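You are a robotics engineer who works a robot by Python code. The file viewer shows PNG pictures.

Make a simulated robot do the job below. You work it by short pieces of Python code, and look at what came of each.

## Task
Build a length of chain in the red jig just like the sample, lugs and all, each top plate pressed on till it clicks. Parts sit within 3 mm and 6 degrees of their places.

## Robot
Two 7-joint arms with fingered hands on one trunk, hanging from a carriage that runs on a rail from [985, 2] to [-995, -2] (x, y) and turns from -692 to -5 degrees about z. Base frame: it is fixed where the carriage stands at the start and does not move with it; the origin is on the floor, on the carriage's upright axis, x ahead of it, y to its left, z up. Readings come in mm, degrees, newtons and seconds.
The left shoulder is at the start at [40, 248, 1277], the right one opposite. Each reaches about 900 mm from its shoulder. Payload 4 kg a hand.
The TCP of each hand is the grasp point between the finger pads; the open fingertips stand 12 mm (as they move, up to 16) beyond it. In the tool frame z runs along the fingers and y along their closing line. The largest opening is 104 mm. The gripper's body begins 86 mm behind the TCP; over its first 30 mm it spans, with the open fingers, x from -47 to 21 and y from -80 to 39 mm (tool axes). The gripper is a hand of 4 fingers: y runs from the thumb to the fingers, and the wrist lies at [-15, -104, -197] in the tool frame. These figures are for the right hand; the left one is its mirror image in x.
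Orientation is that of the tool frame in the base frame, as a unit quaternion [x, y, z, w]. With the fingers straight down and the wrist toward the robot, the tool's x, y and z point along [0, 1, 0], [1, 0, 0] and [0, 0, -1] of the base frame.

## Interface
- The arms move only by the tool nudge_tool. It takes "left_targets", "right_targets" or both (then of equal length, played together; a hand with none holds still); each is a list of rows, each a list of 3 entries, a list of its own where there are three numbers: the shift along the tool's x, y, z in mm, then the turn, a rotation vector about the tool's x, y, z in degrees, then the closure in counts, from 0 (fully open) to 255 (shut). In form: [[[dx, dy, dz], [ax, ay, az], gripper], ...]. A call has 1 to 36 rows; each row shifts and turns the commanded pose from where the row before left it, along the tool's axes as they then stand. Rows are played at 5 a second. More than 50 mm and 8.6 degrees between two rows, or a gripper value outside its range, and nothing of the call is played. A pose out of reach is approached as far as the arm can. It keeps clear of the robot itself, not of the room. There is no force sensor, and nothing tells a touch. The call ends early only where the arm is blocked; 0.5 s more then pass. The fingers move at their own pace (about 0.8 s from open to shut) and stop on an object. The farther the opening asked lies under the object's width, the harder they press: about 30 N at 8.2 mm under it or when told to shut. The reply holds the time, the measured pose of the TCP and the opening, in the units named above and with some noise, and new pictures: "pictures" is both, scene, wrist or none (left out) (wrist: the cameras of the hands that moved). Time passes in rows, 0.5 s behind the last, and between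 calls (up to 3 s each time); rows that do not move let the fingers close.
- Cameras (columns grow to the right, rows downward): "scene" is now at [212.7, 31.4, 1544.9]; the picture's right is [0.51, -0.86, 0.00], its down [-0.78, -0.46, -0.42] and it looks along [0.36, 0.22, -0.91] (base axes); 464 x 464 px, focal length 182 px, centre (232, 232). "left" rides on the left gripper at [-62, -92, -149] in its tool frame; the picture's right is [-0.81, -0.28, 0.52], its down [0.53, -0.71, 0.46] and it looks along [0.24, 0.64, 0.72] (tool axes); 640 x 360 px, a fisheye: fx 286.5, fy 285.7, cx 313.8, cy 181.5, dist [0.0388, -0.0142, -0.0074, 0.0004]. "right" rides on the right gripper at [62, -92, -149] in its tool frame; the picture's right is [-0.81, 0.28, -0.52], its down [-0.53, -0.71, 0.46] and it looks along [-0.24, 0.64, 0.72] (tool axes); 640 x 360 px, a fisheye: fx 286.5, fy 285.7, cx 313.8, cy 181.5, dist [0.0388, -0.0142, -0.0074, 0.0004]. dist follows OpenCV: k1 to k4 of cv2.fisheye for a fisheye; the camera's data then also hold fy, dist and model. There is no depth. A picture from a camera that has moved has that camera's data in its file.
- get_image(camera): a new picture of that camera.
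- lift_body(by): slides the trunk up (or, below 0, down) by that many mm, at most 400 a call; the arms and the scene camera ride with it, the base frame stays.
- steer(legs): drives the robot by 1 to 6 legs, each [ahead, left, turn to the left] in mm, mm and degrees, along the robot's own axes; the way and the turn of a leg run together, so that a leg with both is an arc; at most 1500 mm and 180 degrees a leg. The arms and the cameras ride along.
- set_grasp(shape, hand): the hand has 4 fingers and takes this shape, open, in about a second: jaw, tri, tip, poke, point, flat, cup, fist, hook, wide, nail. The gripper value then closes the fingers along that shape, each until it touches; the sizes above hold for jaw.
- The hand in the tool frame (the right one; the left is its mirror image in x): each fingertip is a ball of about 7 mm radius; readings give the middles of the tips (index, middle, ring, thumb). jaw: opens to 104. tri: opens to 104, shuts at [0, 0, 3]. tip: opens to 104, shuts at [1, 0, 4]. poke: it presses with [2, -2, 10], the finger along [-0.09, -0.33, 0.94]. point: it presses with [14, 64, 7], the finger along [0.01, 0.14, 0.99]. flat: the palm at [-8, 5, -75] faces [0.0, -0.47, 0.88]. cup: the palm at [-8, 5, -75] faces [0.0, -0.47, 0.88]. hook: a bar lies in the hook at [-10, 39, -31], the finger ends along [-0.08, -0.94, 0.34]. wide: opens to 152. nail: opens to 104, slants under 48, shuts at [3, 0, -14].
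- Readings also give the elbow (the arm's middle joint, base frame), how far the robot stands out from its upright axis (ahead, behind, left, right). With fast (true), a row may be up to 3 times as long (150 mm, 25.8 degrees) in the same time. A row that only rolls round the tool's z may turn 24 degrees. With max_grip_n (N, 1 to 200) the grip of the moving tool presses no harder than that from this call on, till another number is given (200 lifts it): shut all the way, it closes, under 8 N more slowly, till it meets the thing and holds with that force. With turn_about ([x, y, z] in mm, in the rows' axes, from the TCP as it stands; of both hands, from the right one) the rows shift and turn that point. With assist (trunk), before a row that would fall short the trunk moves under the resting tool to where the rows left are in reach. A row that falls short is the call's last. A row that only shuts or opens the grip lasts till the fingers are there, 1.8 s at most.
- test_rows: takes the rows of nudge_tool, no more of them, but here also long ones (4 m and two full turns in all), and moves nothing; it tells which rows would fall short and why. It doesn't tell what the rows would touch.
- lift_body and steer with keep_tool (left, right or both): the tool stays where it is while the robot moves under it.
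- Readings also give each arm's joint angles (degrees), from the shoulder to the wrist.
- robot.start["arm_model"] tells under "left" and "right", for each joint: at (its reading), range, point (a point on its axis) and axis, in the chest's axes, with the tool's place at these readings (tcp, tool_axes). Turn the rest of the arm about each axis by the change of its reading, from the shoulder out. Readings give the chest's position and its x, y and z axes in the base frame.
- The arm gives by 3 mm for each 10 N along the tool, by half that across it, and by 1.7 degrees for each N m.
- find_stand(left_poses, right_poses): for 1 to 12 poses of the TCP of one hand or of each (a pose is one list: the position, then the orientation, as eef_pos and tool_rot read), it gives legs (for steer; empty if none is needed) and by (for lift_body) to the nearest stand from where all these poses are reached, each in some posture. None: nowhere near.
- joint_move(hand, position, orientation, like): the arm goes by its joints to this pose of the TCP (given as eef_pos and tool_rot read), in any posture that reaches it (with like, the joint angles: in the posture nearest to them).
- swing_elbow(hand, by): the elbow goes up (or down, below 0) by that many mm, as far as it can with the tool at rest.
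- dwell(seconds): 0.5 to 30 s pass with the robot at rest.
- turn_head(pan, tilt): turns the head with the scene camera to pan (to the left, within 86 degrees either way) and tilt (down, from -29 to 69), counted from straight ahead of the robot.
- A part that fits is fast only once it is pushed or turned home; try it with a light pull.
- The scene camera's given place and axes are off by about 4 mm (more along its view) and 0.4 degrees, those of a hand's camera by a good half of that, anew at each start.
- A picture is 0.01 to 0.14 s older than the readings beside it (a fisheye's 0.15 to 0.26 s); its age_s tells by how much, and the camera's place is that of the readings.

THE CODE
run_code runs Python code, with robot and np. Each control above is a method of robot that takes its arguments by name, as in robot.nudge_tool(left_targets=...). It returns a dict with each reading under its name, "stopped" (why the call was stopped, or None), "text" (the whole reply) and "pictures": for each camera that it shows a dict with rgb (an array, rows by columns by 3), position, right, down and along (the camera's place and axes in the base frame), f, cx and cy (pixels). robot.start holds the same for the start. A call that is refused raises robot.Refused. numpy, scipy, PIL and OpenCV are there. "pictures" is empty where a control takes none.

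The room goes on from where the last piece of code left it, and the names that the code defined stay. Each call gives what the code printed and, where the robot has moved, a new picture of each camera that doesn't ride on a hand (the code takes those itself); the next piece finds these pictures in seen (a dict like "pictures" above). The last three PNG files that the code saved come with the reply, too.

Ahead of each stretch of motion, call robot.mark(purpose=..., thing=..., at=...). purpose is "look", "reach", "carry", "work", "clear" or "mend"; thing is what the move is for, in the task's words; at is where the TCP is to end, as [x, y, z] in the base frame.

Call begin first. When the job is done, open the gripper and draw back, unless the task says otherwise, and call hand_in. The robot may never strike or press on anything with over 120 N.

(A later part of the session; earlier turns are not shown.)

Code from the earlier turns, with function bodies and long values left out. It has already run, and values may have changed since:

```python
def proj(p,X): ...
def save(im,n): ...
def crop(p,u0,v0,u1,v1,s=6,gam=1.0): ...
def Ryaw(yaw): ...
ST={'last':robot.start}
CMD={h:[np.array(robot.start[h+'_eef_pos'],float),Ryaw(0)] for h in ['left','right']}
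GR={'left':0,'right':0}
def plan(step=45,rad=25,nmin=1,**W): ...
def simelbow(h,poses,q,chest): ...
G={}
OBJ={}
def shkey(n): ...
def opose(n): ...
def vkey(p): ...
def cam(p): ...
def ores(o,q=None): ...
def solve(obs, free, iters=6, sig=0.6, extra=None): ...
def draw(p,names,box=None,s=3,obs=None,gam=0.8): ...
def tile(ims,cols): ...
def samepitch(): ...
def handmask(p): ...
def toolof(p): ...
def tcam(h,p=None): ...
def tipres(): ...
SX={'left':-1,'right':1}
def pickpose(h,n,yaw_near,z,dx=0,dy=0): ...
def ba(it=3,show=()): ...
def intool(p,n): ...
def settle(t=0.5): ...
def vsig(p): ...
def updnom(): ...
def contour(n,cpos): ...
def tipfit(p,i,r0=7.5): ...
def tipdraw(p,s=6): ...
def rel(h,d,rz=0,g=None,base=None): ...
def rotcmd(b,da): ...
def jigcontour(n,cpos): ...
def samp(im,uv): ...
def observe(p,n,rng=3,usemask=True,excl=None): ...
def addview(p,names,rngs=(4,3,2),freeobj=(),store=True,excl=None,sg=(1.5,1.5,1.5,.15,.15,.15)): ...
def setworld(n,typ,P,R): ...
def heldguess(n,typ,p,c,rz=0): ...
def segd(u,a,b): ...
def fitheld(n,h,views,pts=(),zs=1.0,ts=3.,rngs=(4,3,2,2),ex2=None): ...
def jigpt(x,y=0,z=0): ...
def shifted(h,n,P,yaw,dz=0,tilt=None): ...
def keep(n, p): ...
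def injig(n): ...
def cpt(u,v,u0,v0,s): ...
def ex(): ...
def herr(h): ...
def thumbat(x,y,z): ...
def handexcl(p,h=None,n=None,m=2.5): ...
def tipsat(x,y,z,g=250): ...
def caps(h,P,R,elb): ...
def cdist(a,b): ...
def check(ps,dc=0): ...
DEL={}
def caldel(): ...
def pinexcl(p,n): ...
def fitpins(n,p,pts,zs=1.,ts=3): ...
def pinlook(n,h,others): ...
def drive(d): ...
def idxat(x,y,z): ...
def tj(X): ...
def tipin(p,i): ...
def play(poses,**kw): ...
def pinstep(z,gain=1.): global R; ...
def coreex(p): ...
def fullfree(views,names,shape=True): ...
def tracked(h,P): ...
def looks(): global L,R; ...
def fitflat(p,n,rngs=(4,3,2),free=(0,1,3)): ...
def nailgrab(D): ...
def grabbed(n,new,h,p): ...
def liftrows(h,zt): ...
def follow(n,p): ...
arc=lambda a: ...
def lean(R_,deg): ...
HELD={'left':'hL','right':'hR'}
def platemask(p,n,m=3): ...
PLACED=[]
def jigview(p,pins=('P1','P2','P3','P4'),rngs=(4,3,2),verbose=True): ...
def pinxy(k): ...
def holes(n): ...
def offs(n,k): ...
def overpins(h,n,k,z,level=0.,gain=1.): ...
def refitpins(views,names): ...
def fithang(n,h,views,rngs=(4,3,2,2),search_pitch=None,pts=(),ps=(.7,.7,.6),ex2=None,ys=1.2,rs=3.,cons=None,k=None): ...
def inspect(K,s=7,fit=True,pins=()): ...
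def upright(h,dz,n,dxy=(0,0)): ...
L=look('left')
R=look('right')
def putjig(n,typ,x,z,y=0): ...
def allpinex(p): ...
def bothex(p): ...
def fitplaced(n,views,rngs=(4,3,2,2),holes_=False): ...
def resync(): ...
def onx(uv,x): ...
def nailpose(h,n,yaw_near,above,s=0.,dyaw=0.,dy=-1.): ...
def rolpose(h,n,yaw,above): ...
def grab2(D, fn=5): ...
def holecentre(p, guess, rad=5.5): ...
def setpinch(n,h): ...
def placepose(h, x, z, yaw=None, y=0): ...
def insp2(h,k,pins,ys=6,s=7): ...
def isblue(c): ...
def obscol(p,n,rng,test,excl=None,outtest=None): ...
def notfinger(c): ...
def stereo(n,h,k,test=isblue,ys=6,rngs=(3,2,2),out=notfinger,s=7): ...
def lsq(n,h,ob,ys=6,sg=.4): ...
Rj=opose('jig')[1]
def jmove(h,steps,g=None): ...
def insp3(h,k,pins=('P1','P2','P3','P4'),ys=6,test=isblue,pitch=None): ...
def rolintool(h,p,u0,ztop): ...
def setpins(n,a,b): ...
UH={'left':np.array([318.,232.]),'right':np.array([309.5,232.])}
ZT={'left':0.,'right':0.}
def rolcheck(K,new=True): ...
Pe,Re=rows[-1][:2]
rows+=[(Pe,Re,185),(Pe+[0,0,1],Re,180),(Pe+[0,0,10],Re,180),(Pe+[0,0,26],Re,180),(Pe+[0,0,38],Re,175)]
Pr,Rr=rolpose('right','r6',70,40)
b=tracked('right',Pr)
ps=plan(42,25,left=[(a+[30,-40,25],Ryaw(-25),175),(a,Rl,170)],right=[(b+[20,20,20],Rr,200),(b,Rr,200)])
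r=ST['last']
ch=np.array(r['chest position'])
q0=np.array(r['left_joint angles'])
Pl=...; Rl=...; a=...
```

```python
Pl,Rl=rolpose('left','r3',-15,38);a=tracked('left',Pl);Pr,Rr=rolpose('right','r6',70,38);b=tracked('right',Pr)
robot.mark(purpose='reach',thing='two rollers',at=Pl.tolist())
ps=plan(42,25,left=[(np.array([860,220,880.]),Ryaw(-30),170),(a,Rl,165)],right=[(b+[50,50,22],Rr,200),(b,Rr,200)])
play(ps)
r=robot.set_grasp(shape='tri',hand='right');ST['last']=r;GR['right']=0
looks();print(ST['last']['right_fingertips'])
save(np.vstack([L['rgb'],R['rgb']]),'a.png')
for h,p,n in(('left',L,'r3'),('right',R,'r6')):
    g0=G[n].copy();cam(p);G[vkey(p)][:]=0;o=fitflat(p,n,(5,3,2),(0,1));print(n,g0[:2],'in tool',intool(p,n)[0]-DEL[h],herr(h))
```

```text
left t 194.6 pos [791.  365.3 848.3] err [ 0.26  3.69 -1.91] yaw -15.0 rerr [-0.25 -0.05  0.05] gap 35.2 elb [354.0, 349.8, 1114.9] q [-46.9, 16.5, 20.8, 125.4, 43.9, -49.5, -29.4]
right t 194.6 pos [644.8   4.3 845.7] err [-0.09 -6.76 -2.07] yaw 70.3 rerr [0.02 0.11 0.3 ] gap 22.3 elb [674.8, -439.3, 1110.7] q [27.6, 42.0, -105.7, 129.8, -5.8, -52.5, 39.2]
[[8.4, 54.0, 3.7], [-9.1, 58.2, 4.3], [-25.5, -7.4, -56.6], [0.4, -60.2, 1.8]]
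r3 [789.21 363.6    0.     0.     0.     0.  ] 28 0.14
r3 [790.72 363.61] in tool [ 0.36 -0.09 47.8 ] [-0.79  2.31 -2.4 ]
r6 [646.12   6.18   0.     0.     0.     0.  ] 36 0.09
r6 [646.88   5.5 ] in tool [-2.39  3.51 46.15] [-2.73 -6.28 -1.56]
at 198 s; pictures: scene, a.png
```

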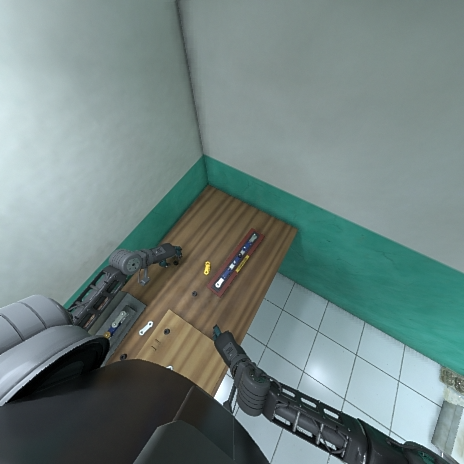

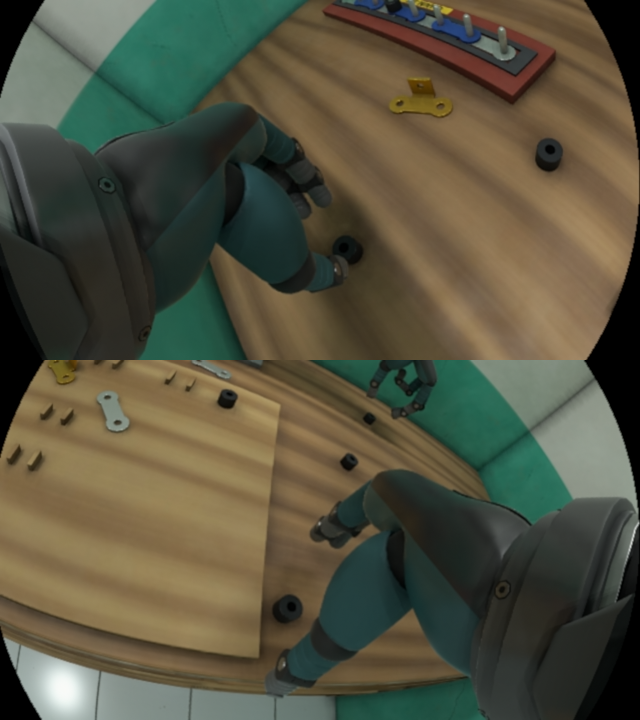

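```python
addview(L,['r3','r5','g2'],freeobj=['r3'],store=False);addview(R,['r6','r4','r5','t1'],freeobj=['r6'],store=False)
def rolgrab(N,V,zb=12.8):
    ps={}
    for h,n in N.items():
        c=intool(V[h],n)[0]-DEL[h];d=c-[-SX[h]*.3,0.,zb];print(h,'shift',d);H=d[2]
        ps[h]=[rel(h,[d[0]*f,d[1]*f,H-z],g=g) for f,z,g in((.7,H*.8,max(GR[h],110)),(1,H*.5,160),(1,H*.25,165),(1,H*.07,165),(1,0,165),(1,0,165),(1,0,255))]
    play(ps,max_grip_n=5);looks();print([(ST['last'][h+'_finger_gap'],ST['last'][h+'_fingertips']) for h in N])
rolgrab({'left':'r3','right':'r6'},{'left':L,'right':R})
addview(L,['r5','g2'],store=False);addview(R,['r4','r5','t1'],store=False)
def rolheld(h,n,p):
    new='h'+h[0].upper();grabbed(n,new,h,p);HELD[h]=new;ZT[h]=OBJ[new]['tool'][0][2]-12.6
    u0=proj(cam(p),opose(n)[0]+[0,0,12.6]);u_,rr,t=rolintool(h,p,u0,ZT[h]);UH[h]=u_;print(h,u0,u_,rr,t)
rolheld('left','r3',L);rolheld('right','r6',R)
save(tile([draw(L,['hL'],[280,180,380,280],8,None,.5),draw(R,['hR'],[250,180,350,280],8,None,.5)],2),'a.png')
```

```text
v_left57 [ 0.67 -0.31  0.81 -0.03  0.01  0.15] {'r5': (36, 0.11), 'g2': (81, 0.16)}
v_right64 [ 0.78 -1.67  0.69  0.03  0.02  0.02] {'r6': (36, 0.11), 'r4': (36, 0.07), 'r5': (36, 0.09), 't1': (90, 0.11)}
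left shift [ 0.06 -0.63 35.76]
right shift [-2.32  3.86 34.05]
left t 202.7 pos [789.3 363.4 816.1] err [-0.84  1.57  1.65] yaw -15.0 rerr [-0.16  0.02 -0.02] gap 12.8 elb [358.5, 348.0, 1108.4] q [-45.3, 16.3, 18.2, 119.7, 43.9, -45.3, -32.0]
right t 202.7 pos [648.3   9.8 813.4] err [-0.09 -4.1  -0.32] yaw 70.3 rerr [0.13 0.09 0.3 ] gap 14.9 elb [675.5, -432.2, 1107.4] q [26.8, 40.0, -105.9, 123.4, -7.1, -48.2, 40.6]
[(11.0, [[-8.8, 10.7, 3.4], [8.4, 12.8, 3.9], [24.8, -6.7, -62.7], [-1.3, -15.3, 2.3]]), (14.2, [[8.8, 14.1, 3.2], [-9.5, 12.9, 3.0], [-25.9, -6.3, -61.2], [0.4, -15.3, 3.5]])]
v_left58 [-0.06 -0.11  0.36 -0.03  0.14  0.22] {'r5': (36, 0.14), 'g2': (81, 0.2)}
v_right65 [-0.04 -1.    0.43  0.01 -0.01  0.06] {'r4': (35, 0.09), 'r5': (36, 0.1), 't1': (82, 0.1)}
left [319.75 233.13] [319.66 232.81] 5.410811 [0.28 0.09 1.64]
right [307.76 236.59] [309.87 230.68] 5.1768055 [-0.19  2.21  0.3 ]
at 203 s; pictures: scene, a.png
```

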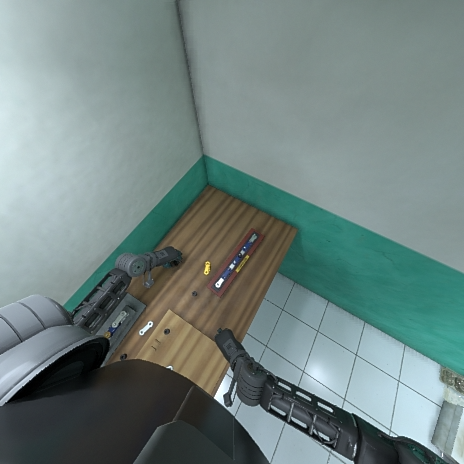

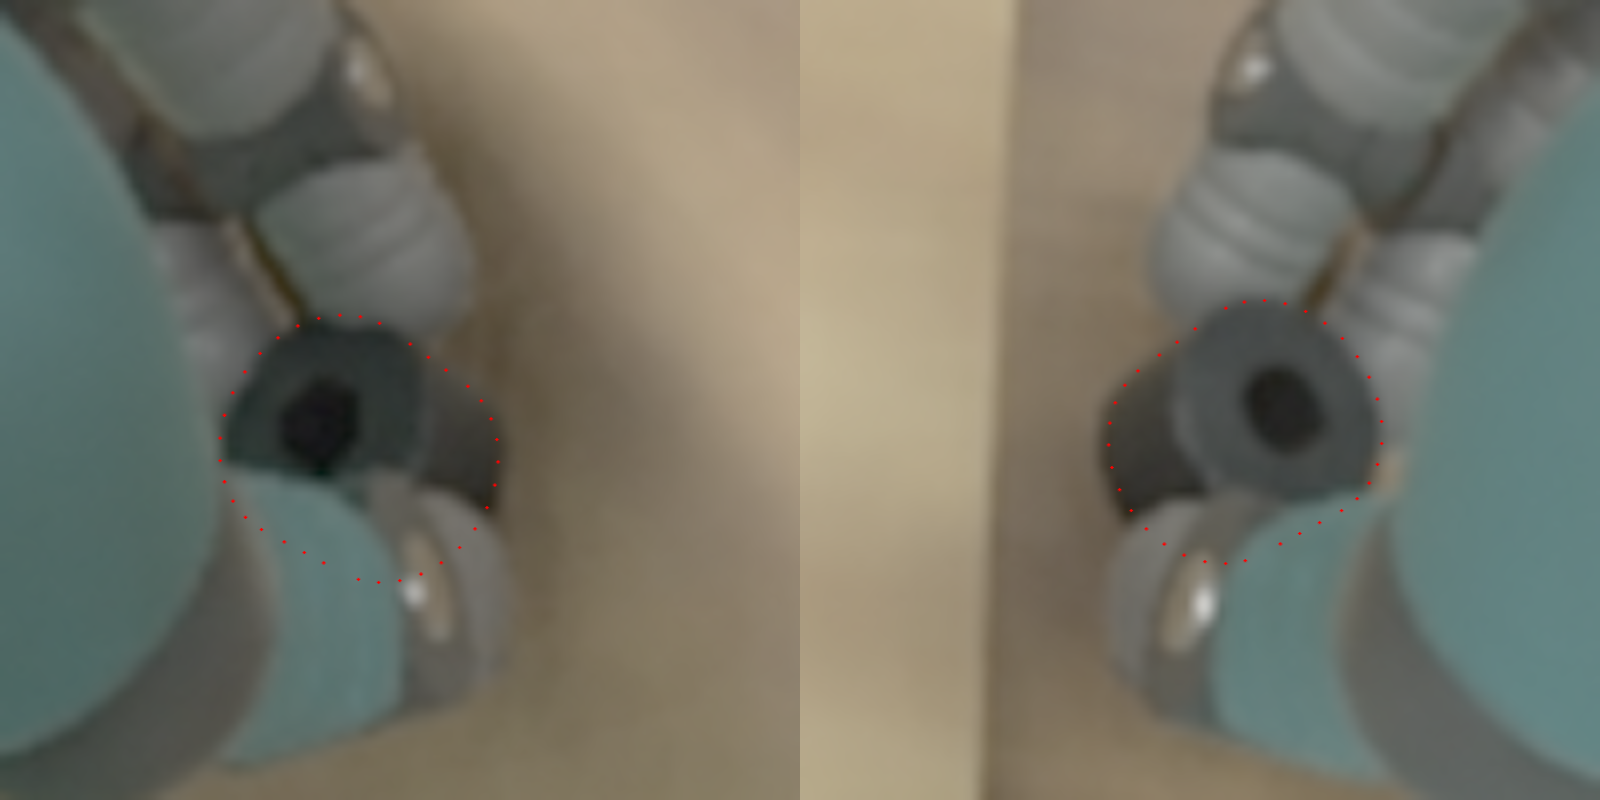

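```python
def rolcarry(K,yaws,via={},zt=868,above=9):
    W={}
    for h,k in K.items():
        t=tj(pinxy(k));P_,R_=placepose(h,t[0],27.8+above,yaws[h],t[1]);a=tracked(h,P_);c=CMD[h][0]
        W[h]=[(np.array([c[0],c[1],zt-12]),CMD[h][1],255)]+via.get(h,[])+[(a+(c-a)*[1,1,0]/np.linalg.norm((c-a)[:2])*25+[0,0,14],R_,255),(a,R_,255)]
    return W
W=rolcarry({'left':5,'right':1},{'left':-70,'right':78},via={'left':[(np.array([880,235,880.]),Ryaw(-30),255)]})
lift={h:[(CMD[h][0]+[0,0,z],CMD[h][1],255) for z in(4,12)] for h in CMD}
C0={h:list(CMD[h]) for h in CMD}
for h in CMD: CMD[h]=list(lift[h][-1][:2])
ps=plan(40,20,**W);CMD.update(C0);ps={h:lift[h]+ps[h] for h in ps};check(ps)
robot.mark(purpose='carry',thing='rollers for pins 5 and 1',at=ps['left'][-1][0].tolist())
play(ps);rolcheck({'left':5,'right':1});save(np.vstack([L['rgb'],R['rgb']]),'b.png')
```

```text
left q [ 11.  16. -18.  92.  48. -75. -54.] elb [649.0, 330.0, 1043.0] max elbow y 360.0 ikerr 0.0
right q [ 52.  15. -98.  97.  41. -43.  16.] elb [811.0, -300.0, 1144.0] max elbow y -300.0 ikerr 0.0
rows 15 clear [243. 243. 244. 223. 191. 157. 126. 103.  89.  75.  62.  50.  41.  33.  24.]
every row is in reach
left t 206.9 pos [1008.8  127.7  866.1] err [0.17 1.98 1.16] yaw -70.1 rerr [ 0.11  0.02 -0.08] gap 11.5 elb [650.8, 339.9, 1046.8] q [12.1, 17.6, -20.4, 92.1, 49.4, -73.9, -52.6]
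right t 206.9 pos [850.1 141.7 865.3] err [ 1.62 -5.25  1.09] yaw 78.1 rerr [0.24 0.09 0.07] gap 13.1 elb [814.1, -304.8, 1148.3] q [52.9, 16.0, -98.7, 98.1, 41.0, -42.3, 16.7]
left [319.64 232.13] 5.4 [0.14 0.52 1.64] bottom minus tip [ 1.08 -0.38 11.31] gap 11.5
right [309.39 231.31] 5.1 [-0.01  1.6   0.3 ] bottom minus tip [-0.26  0.53 10.65] gap 13.1
at 207 s; pictures: scene, a.png, b.png
```

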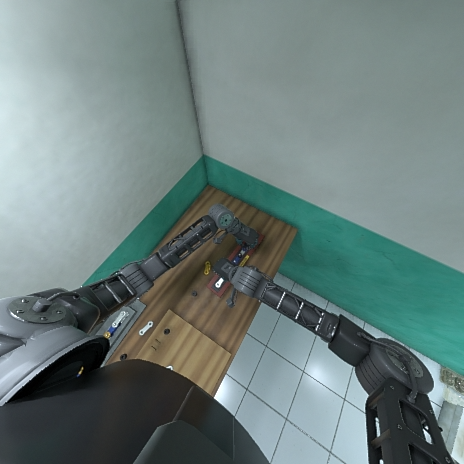

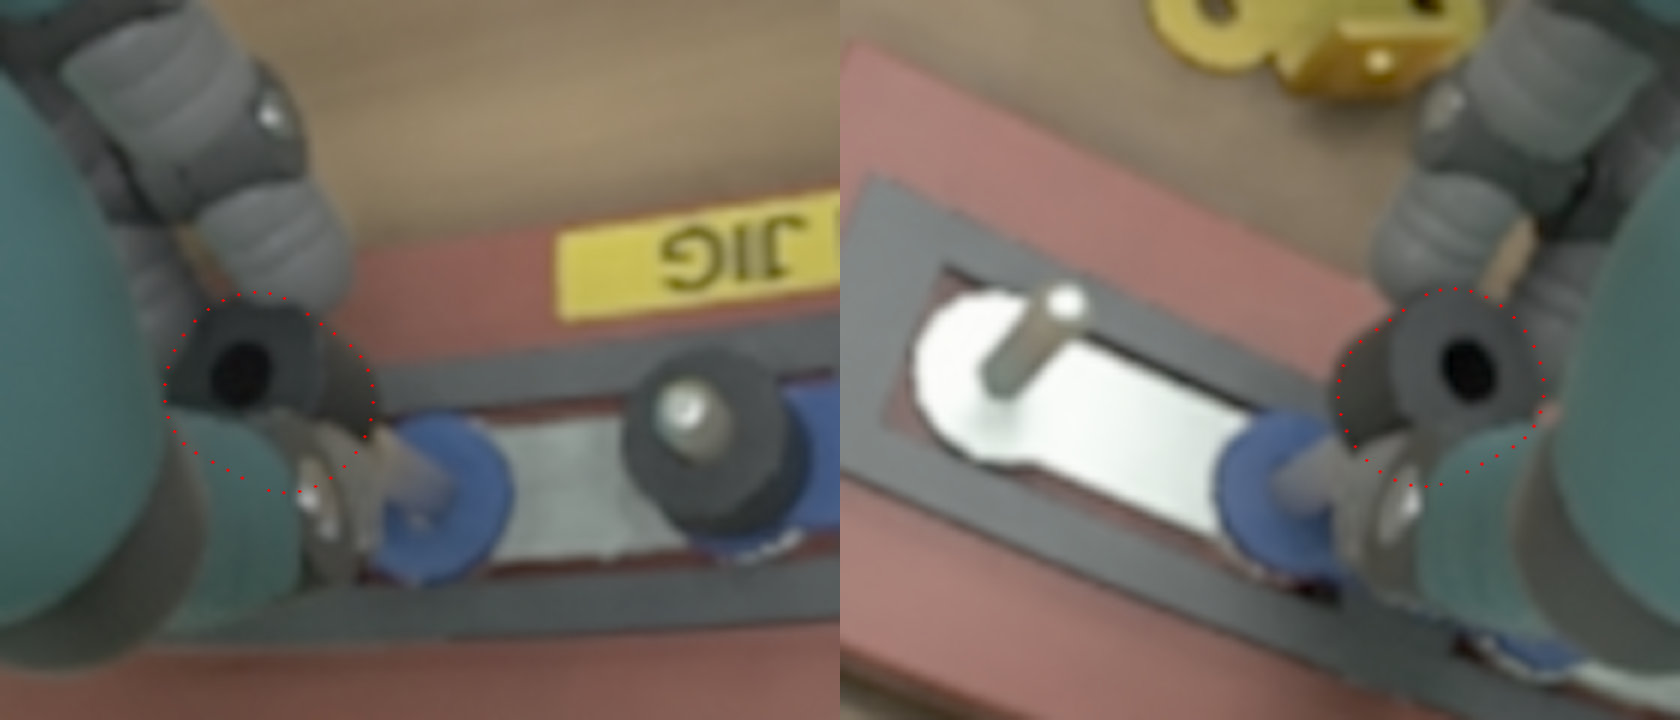

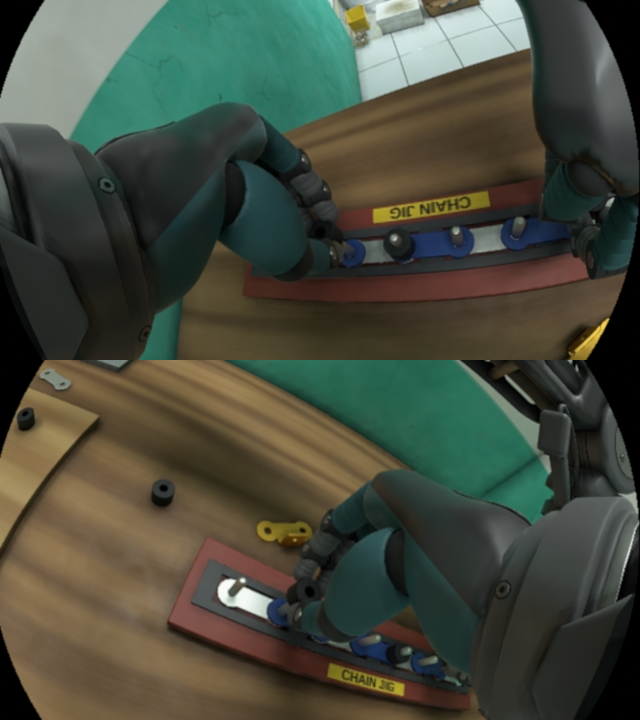

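```python
def rolenter(K,zend=-4.5):
    ps={}
    for h,k in K.items():
        d=Rj.T@(pinxy(k)-opose(HELD[h])[0]);ps[h]=jmove(h,[(d[0],d[1],d[2]+z) for z in(6,3,0,-2.5,zend)])
    play(ps);rolcheck(K)
rolenter({'left':5,'right':1})
```

```text
left t 208.8 pos [1007.   128.5  849.6] err [-0.59  2.3   0.46] yaw -70.1 rerr [ 0.13 -0.09 -0.08] gap 11.5 elb [648.2, 336.4, 1047.3] q [11.6, 17.4, -20.7, 89.9, 49.4, -71.8, -54.3]
right t 208.8 pos [848.7 142.  848.9] err [ 0.01 -4.4  -0.15] yaw 78.1 rerr [0.24 0.09 0.07] gap 13.0 elb [810.1, -301.9, 1141.1] q [51.6, 15.5, -99.2, 96.1, 40.3, -40.7, 16.1]
left [318.97 231.81] 4.8 [0.5  0.97 1.64] bottom minus tip [ 0.12 -0.42 -6.68] gap 11.5
right [309.38 231.32] 5.1 [-0.01  1.59  0.3 ] bottom minus tip [-0.09  0.1  -5.31] gap 13.0
at 209 s; pictures: scene, a.png
```

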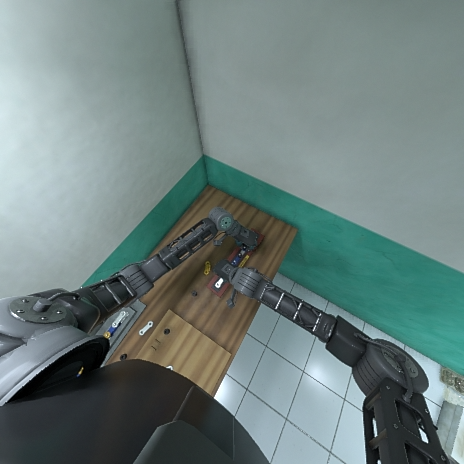

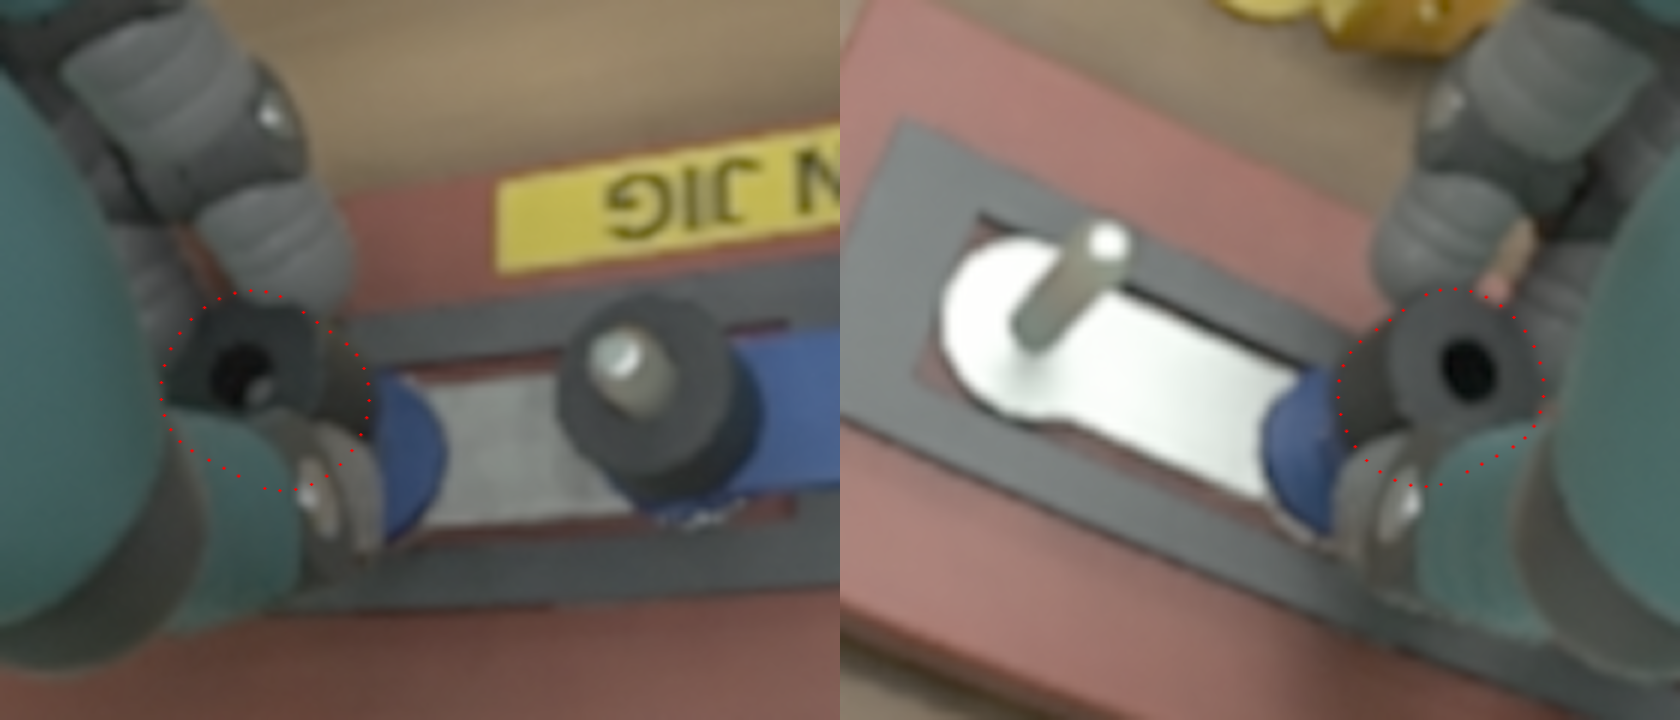

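```python
def rolseat(K):
    ps={}
    for h,k in K.items():
        d=Rj.T@(pinxy(k)-opose(HELD[h])[0]);H=d[2]-20.3
        rows=jmove(h,[(d[0]*.7,d[1]*.7,H*f) for f in(.2,.55,.85,1)]);Pe,Re=rows[-1][:2]
        ps[h]=rows+[(Pe,Re,185),(Pe+[0,0,1],Re,180),(Pe+[0,0,10],Re,180),(Pe+[0,0,26],Re,175),(Pe+[0,0,38],Re,170)]
    play(ps)
    for h,k in K.items():
        HELD[h]=None;t=tj(pinxy(k));putjig('R%d'%k,'rol',t[0],6.2,t[1]);PLACED.append('R%d'%k)
rolseat({'left':5,'right':1})
looks()
for p in(L,R): jigview(p,('P1','P4'))
save(tile([draw(L,['R5','R4'],[280,170,420,290],6,None,.6),draw(R,['R1'],[205,170,345,290],6,None,.6)],2),'a.png')
Pl,Rl=rolpose('left','r5',-75,30);a=tracked('left',Pl);Pr,Rr=rolpose('right','r4',78,30);b=tracked('right',Pr)
for D in(0,-150,-220):
    ps=plan(42,25,left=[(a+[40-D,-10,25],Rl,165),(a-[D,0,0],Rl,165)],right=[(b+[40-D,-10,18],Rr,165),(b-[D,0,0],Rr,165)]);check(ps)
```

```text
left t 212.4 pos [1006.7  128.2  872.3] err [-0.83  1.7  -1.22] yaw -70.1 rerr [ 0.13 -0.09 -0.08] gap 32.2 elb [649.0, 342.9, 1047.9] q [12.0, 18.2, -20.5, 93.4, 49.6, -74.3, -51.6]
right t 212.4 pos [848.  140.9 871.5] err [-0.75 -5.42 -0.57] yaw 78.1 rerr [0.24 0.09 0.07] gap 32.3 elb [815.4, -307.1, 1151.1] q [52.8, 16.5, -97.8, 99.4, 41.1, -43.4, 16.5]
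v_left61 [-0.88  0.38 -0.37  0.01  0.02  0.02] sd [0.41 0.37 0.58] {'jig': (58, 0.12), 'P1': (14, 0.42)}
v_right68 [ 0.12  0.16 -0.73  0.    0.03  0.  ] sd [0.37 0.43 0.54] {'jig': (61, 0.06), 'P1': (33, 0.13)}
left q [-44.  34.  -1. 129.  57. -60. -65.] elb [396.0, 432.0, 1133.0] max elbow y 432.0 ikerr 0.0
right q [  26.   -3. -112.  102.    1.  -65.   42.] elb [693.0, -203.0, 1052.0] max elbow y -203.0 ikerr 0.0
rows 9 clear [25. 28. 30. 32. 34. 36. 37. 37. 37.]
every row is in reach
left q [-13.  31.  -9. 110.  59. -71. -62.] elb [527.0, 411.0, 1066.0] max elbow y 411.0 ikerr 0.0
right q [  40.    1. -102.   97.   20.  -54.   32.] elb [763.0, -225.0, 1092.0] max elbow y -225.0 ikerr 0.0
rows 6 clear [27. 32. 36. 38. 37. 37.]
every row is in reach
left q [  0.  28. -13.  98.  60. -74. -64.] elb [592.0, 393.0, 1056.0] max elbow y 393.0 ikerr 0.0
right q [  45.    2. -100.   91.   30.  -48.   25.] elb [789.0, -226.0, 1114.0] max elbow y -226.0 ikerr 0.0
rows 3 clear [34. 39. 37.]
every row is in reach
at 213 s; pictures: scene, a.png
```

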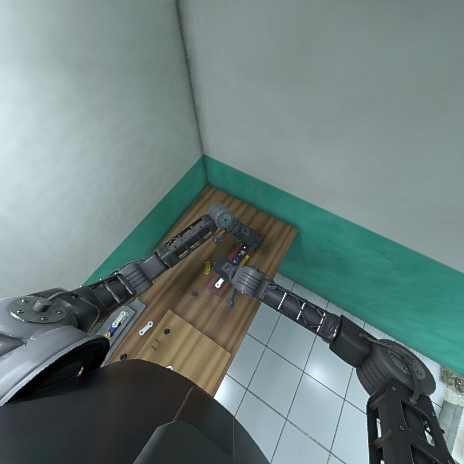

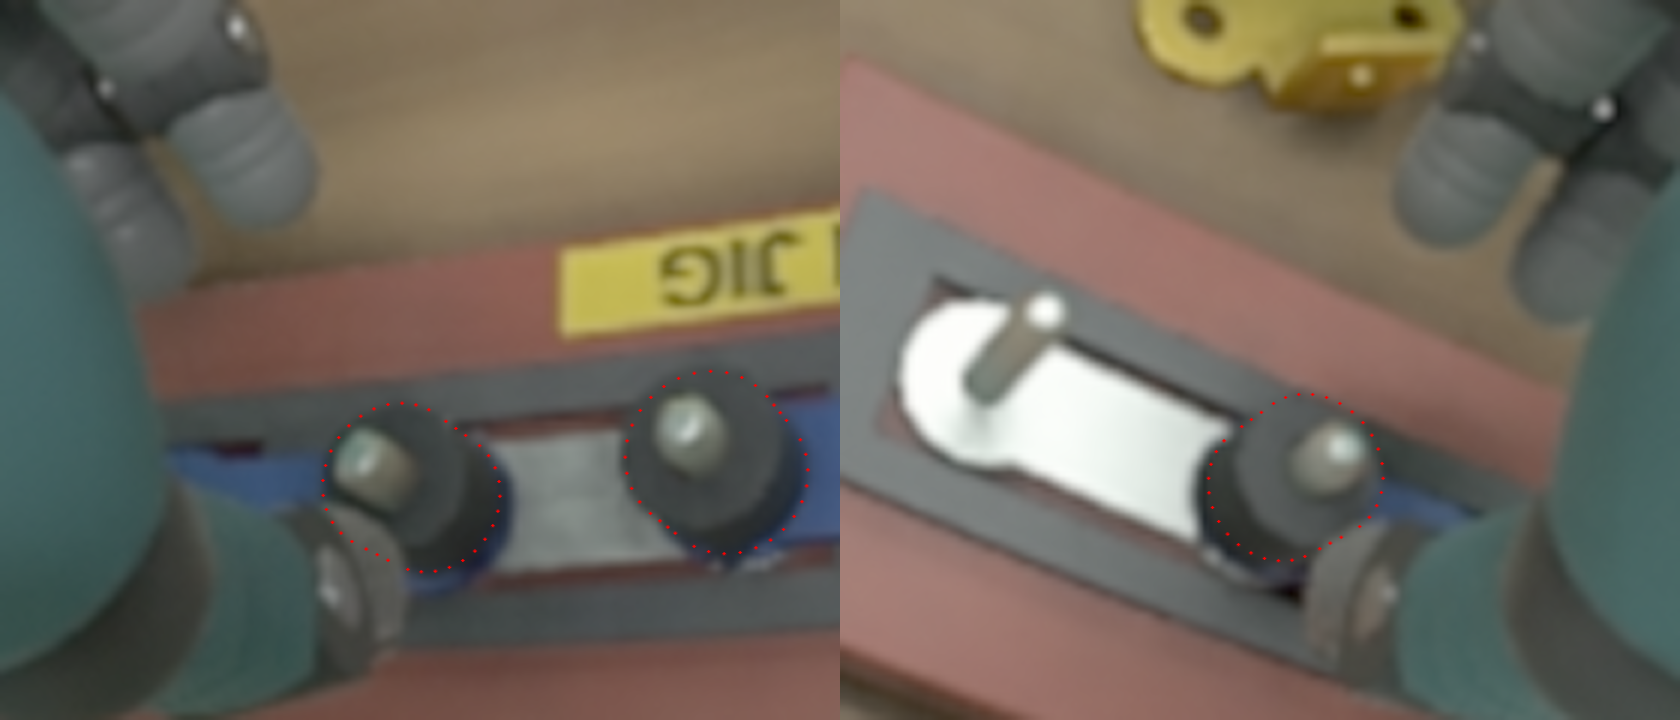

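```python
D=-270
Pl,Rl=rolpose('left','r5',-65,45);a=tracked('left',Pl);Pr,Rr=rolpose('right','r4',78,36);b=tracked('right',Pr)
robot.mark(purpose='reach',thing='two rollers',at=Pl.tolist())
ps=plan(30,25,left=[(a-[D,0,0],Rl,165)],right=[(b-[D,0,0],Rr,165)]);check(ps)
play(ps);assert ST['last']['left_elbow'][1]<410
drive(D);looks()
addview(L,['r5','r4','g2','t2'],freeobj=['r5'],store=False);addview(R,['r4','t2','t1','r1','g1'],freeobj=['r4'],store=False)
print(G['r5'],G['r4'],intool(L,'r5')[0],intool(R,'r4')[0])
save(np.vstack([draw(L,['r5','g2','t2','r4'],[0,0,640,360],1.5),draw(R,['r4','t2','t1','r1','g1'],[0,0,640,360],1.5)]),'a.png')
```

```text
left q [  6.  25. -12.  95.  55. -72. -55.] elb [621.0, 378.0, 1053.0] max elbow y 378.0 ikerr 0.0
right q [ 50.   1. -98.  86.  38. -45.  19.] elb [806.0, -224.0, 1132.0] max elbow y -224.0 ikerr 0.0
rows 3 clear [25. 25. 26.]
every row is in reach
left t 214.0 pos [997.3 213.5 855.3] err [-0.81  2.64 -2.5 ] yaw -65.0 rerr [ 0.02 -0.11 -0.04] gap 34.3 elb [616.9, 378.8, 1050.1] q [5.9, 24.2, -12.1, 94.2, 55.1, -72.6, -56.2]
right t 214.0 pos [828.2 220.5 859.7] err [-0.15 -4.68  2.41] yaw 78.1 rerr [0.13 0.1  0.07] gap 34.9 elb [808.5, -227.9, 1133.9] q [50.1, 2.6, -98.3, 87.2, 38.5, -44.5, 19.2]
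chest [251.4, 1.3, 1346.9] [532.0, 94.0, 447.0, 311.0]
left t 216.3 pos [726.7 211.7 857.4] err [-2.73  2.6  -0.4 ] yaw -65.3 rerr [ 0.02 -0.11 -0.05] gap 34.3 elb [351.0, 374.2, 1056.1] q [5.9, 24.2, -12.2, 94.2, 54.9, -72.6, -56.1]
right t 216.3 pos [561.5 219.5 858.5] err [ 1.77 -4.64  1.21] yaw 77.8 rerr [0.24 0.09 0.07] gap 34.9 elb [540.9, -232.4, 1130.8] q [50.1, 2.7, -98.3, 87.3, 38.4, -44.4, 19.3]
v_left62 [ 0.09  0.01 -0.42  0.01 -0.02 -0.03] {'r4': (18, 0.92), 'g2': (42, 0.2)}
v_right69 [-0.22 -0.53 -0.21 -0.03  0.11  0.02] {'r4': (36, 0.24), 't2': (90, 0.14), 't1': (90, 0.32), 'r1': (36, 0.32), 'g1': (81, 0.18)}
[727.53 211.79   0.     0.     0.     0.  ] [558.14 218.1    0.     0.     0.     0.  ] [ 0.92 -0.17 56.02] [ 0.35 -0.34 49.27]
at 217 s; pictures: scene, a.png
```

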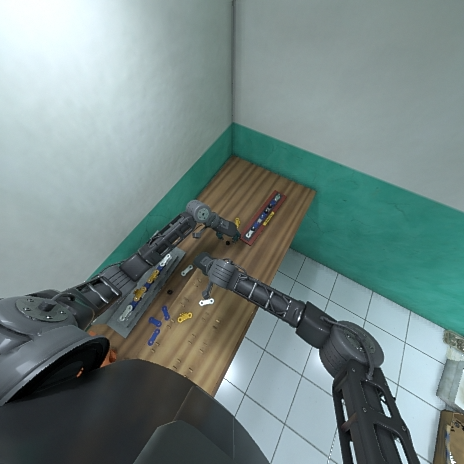

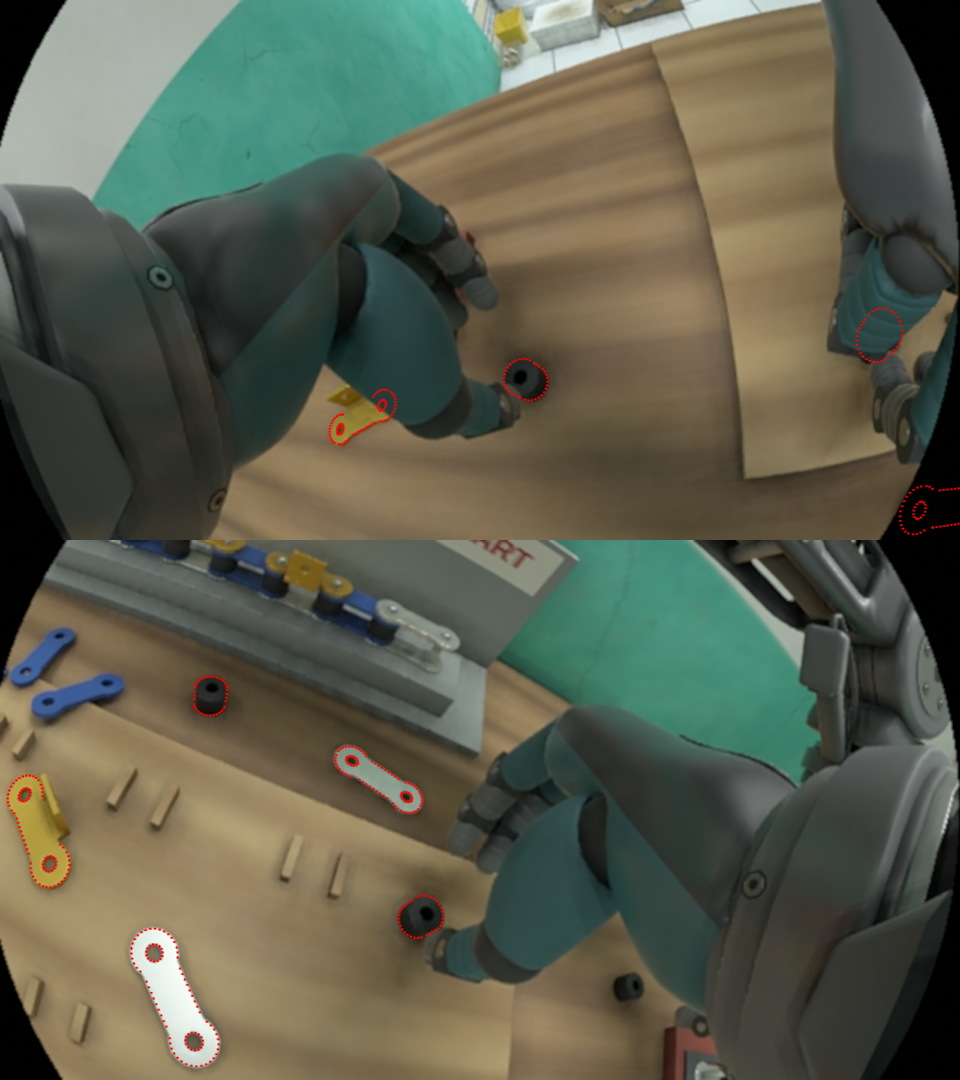

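```python
RS=R;save(crop(R,20,0,330,110,5,.7),'b.png')
G[vkey(L)][:]=0;o=fitflat(L,'r5',(4,3,2),(0,1))
rolgrab({'left':'r5','right':'r4'},{'left':L,'right':R},12.3)
cam(L);addview(R,['t2','t1','r1'],store=False)
rolheld('left','r5',L);rolheld('right','r4',R)
save(tile([draw(L,['hL'],[280,180,380,280],8,None,.5),draw(R,['hR'],[250,180,350,280],8,None,.5)],2),'a.png')
```

```text
r5 [727.39 212.15   0.     0.     0.     0.  ] 27 0.15
left shift [ 1.42  0.12 44.09]
right shift [ 1.54  0.62 36.91]
left t 219.3 pos [728.4 211.  813. ] err [-2.37  1.42 -0.71] yaw -65.3 rerr [ 0.02 -0.11 -0.05] gap 5.8 elb [354.1, 368.8, 1048.6] q [6.3, 22.6, -13.5, 86.9, 55.2, -67.8, -61.2]
right t 219.3 pos [559.4 219.5 821.4] err [ 1.04 -5.57  1.02] yaw 77.8 rerr [0.13 0.1  0.07] gap 8.3 elb [525.5, -224.8, 1121.5] q [47.1, 1.4, -99.6, 81.5, 37.1, -40.2, 17.5]
[(8.8, [[-9.5, 9.6, 4.6], [8.3, 12.4, 4.1], [24.8, -6.9, -59.8], [-0.5, -16.5, 2.3]]), (10.1, [[7.9, 10.4, 3.7], [-9.0, 11.6, 4.1], [-24.9, -7.2, -57.5], [0.3, -15.3, 2.5]])]
v_right70 [-1.19  0.07 -0.96  0.14  0.02 -0.  ] {'t2': (90, 0.16), 't1': (86, 0.41), 'r1': (36, 0.45)}
left [319.12 228.81] [318.91 232.61] 5.5399837 [-0.42 -1.29 -1.23]
right [310.15 233.39] [310.83 234.56] 5.3689146 [-1.27 -0.64 -0.75]
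at 220 s; pictures: scene, b.png, a.png
```

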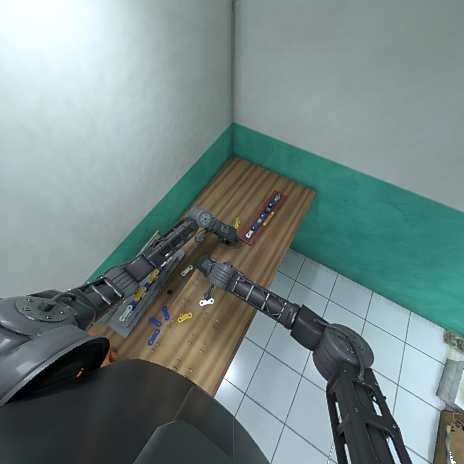

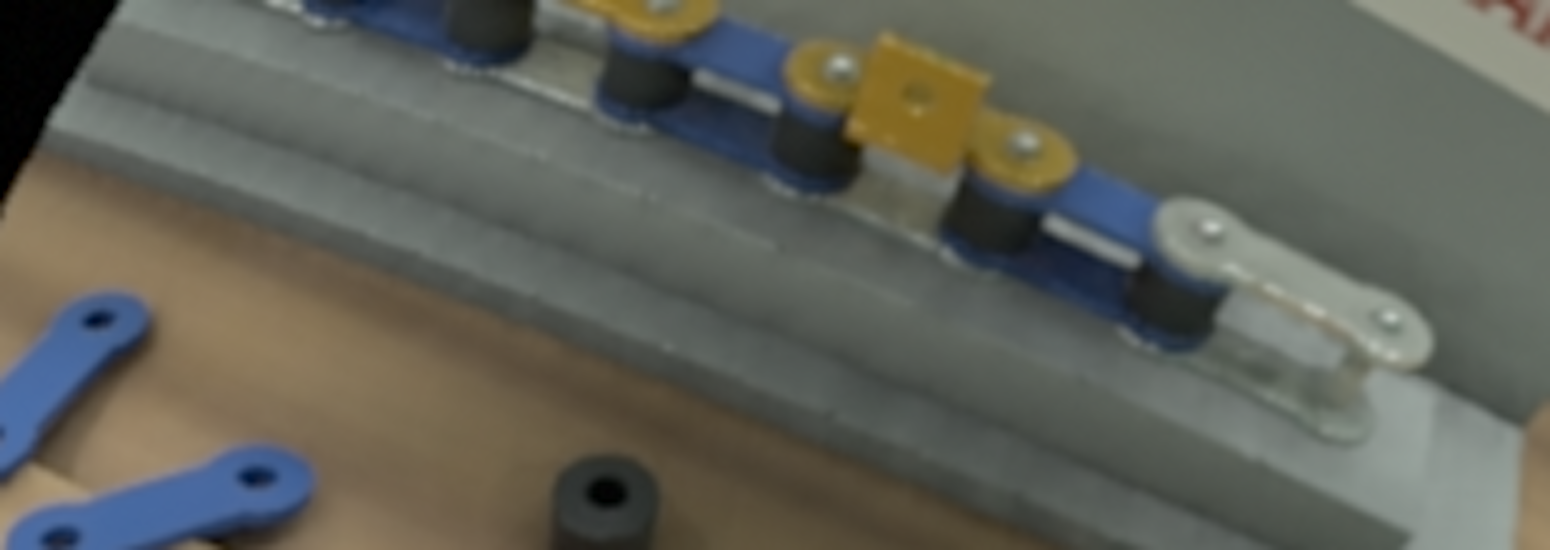

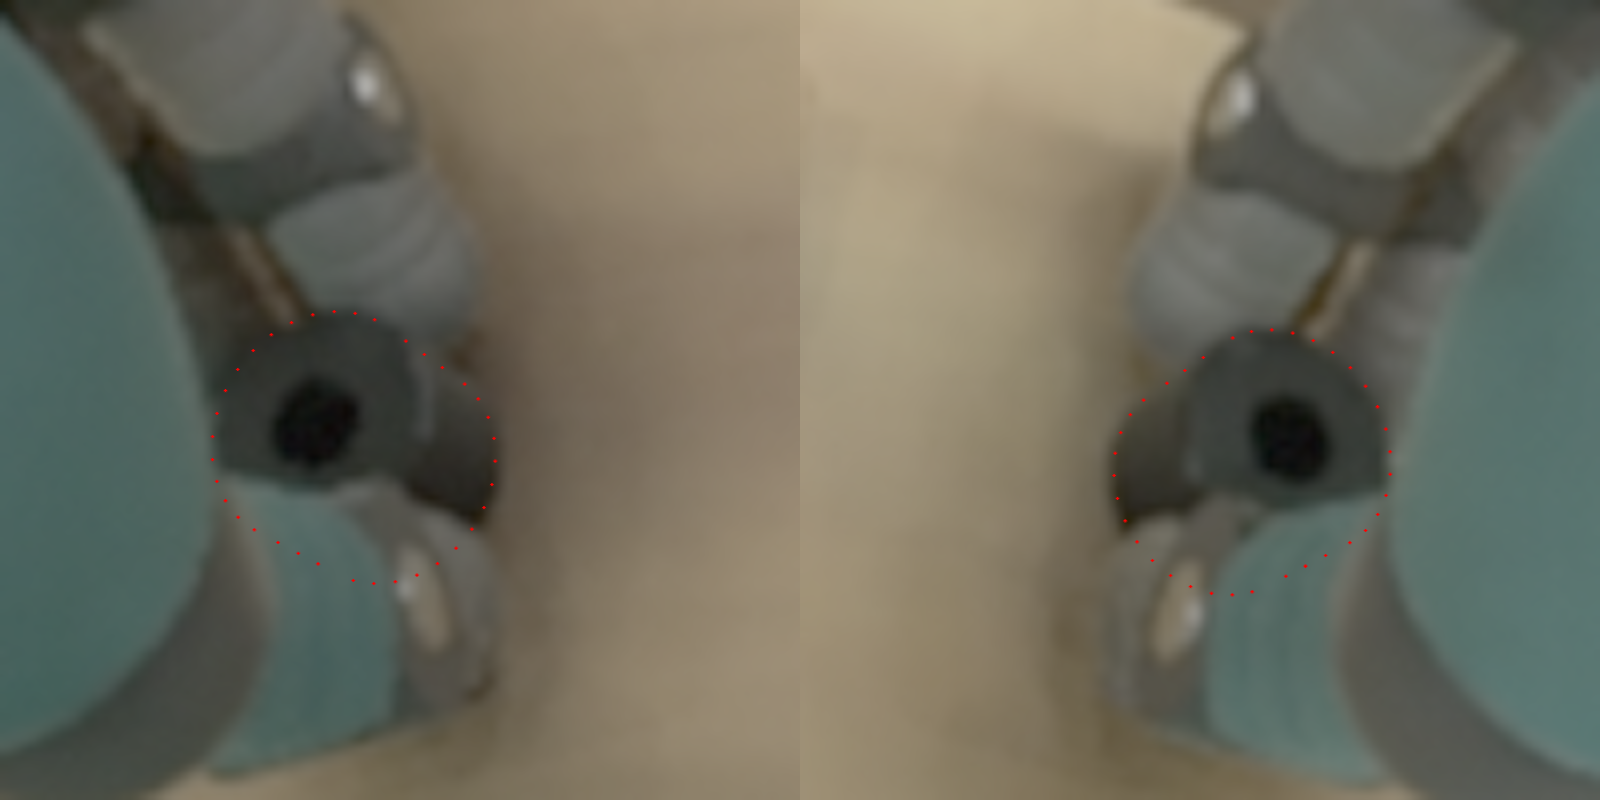

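```python
ZT['left']=-.3;rolintool('left',L,UH['left'],ZT['left'])
def withlift(W,zs=(4,12),**kw):
    lift={h:[(CMD[h][0]+[0,0,z],CMD[h][1],255) for z in zs] for h in W};C0={h:list(CMD[h]) for h in CMD}
    for h in W: CMD[h]=list(lift[h][-1][:2])
    try: ps=plan(**kw,**W)
    finally: CMD.update(C0)
    return {h:lift[h]+ps[h] for h in ps}
D=295;W={}
for h,k,yw in(('left',6,-70),('right',2,78)):
    t=tj(pinxy(k));P_,R_=placepose(h,t[0],27.8+16,yw,t[1]);a=tracked(h,P_)-[D,0,0];c=CMD[h][0]
    W[h]=[(np.array([c[0],c[1],a[2]-12]),CMD[h][1],255),(a,R_,255)]
ps=withlift(W,step=36,rad=20);check(ps)
robot.mark(purpose='carry',thing='rollers for pins 6 and 2',at=(ps['left'][-1][0]+[D,0,0]).tolist())
play(ps);drive(D);rolcheck({'left':6,'right':2});save(np.vstack([L['rgb'],R['rgb']]),'b.png')
```

```text
left q [ 15.  16. -21.  89.  49. -74. -52.] elb [400.0, 331.0, 1051.0] max elbow y 374.0 ikerr 0.0
right q [ 54.  15. -98.  96.  44. -42.  14.] elb [547.0, -299.0, 1153.0] max elbow y -217.0 ikerr 0.0
rows 7 clear [24. 24. 25. 28. 26. 24. 23.]
every row is in reach
left t 222.3 pos [753.8 118.9 873.2] err [-2.6   0.19  1.07] yaw -70.1 rerr [-0.34 -0.06 -0.08] gap 9.3 elb [396.6, 334.4, 1054.6] q [14.9, 17.2, -21.3, 89.8, 50.1, -73.7, -52.2]
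right t 222.3 pos [594.6 143.5 870.5] err [ 1.73 -2.87  1.68] yaw 77.8 rerr [ 0.24  0.09 -0.17] gap 9.7 elb [548.0, -302.9, 1157.2] q [53.9, 15.3, -97.6, 96.2, 44.2, -42.1, 14.0]
chest [535.9, 1.9, 1348.4] [556.0, 94.0, 406.0, 367.0]
left t 224.8 pos [1037.4  124.2  872.9] err [-2.63  1.03  0.77] yaw -69.7 rerr [ 0.09  0.13 -0.07] gap 8.6 elb [681.8, 339.8, 1053.4] q [15.1, 17.2, -21.5, 89.7, 49.8, -73.9, -51.8]
right t 224.8 pos [878.1 146.1 870.6] err [ 1.77 -3.71  1.78] yaw 78.2 rerr [ 0.35  0.08 -0.18] gap 9.5 elb [833.9, -301.4, 1153.9] q [53.8, 15.3, -97.6, 96.3, 44.2, -42.1, 14.0]
left [318.12 232.42] 5.5 [ 0.42 -0.3  -0.3 ] bottom minus tip [-10.4   -1.26  18.68] gap 8.6
right [310.47 233.55] 5.2 [-0.8  -0.12 -0.75] bottom minus tip [-9.14  5.01 16.76] gap 11.0
at 225 s; pictures: scene, a.png, b.png
```

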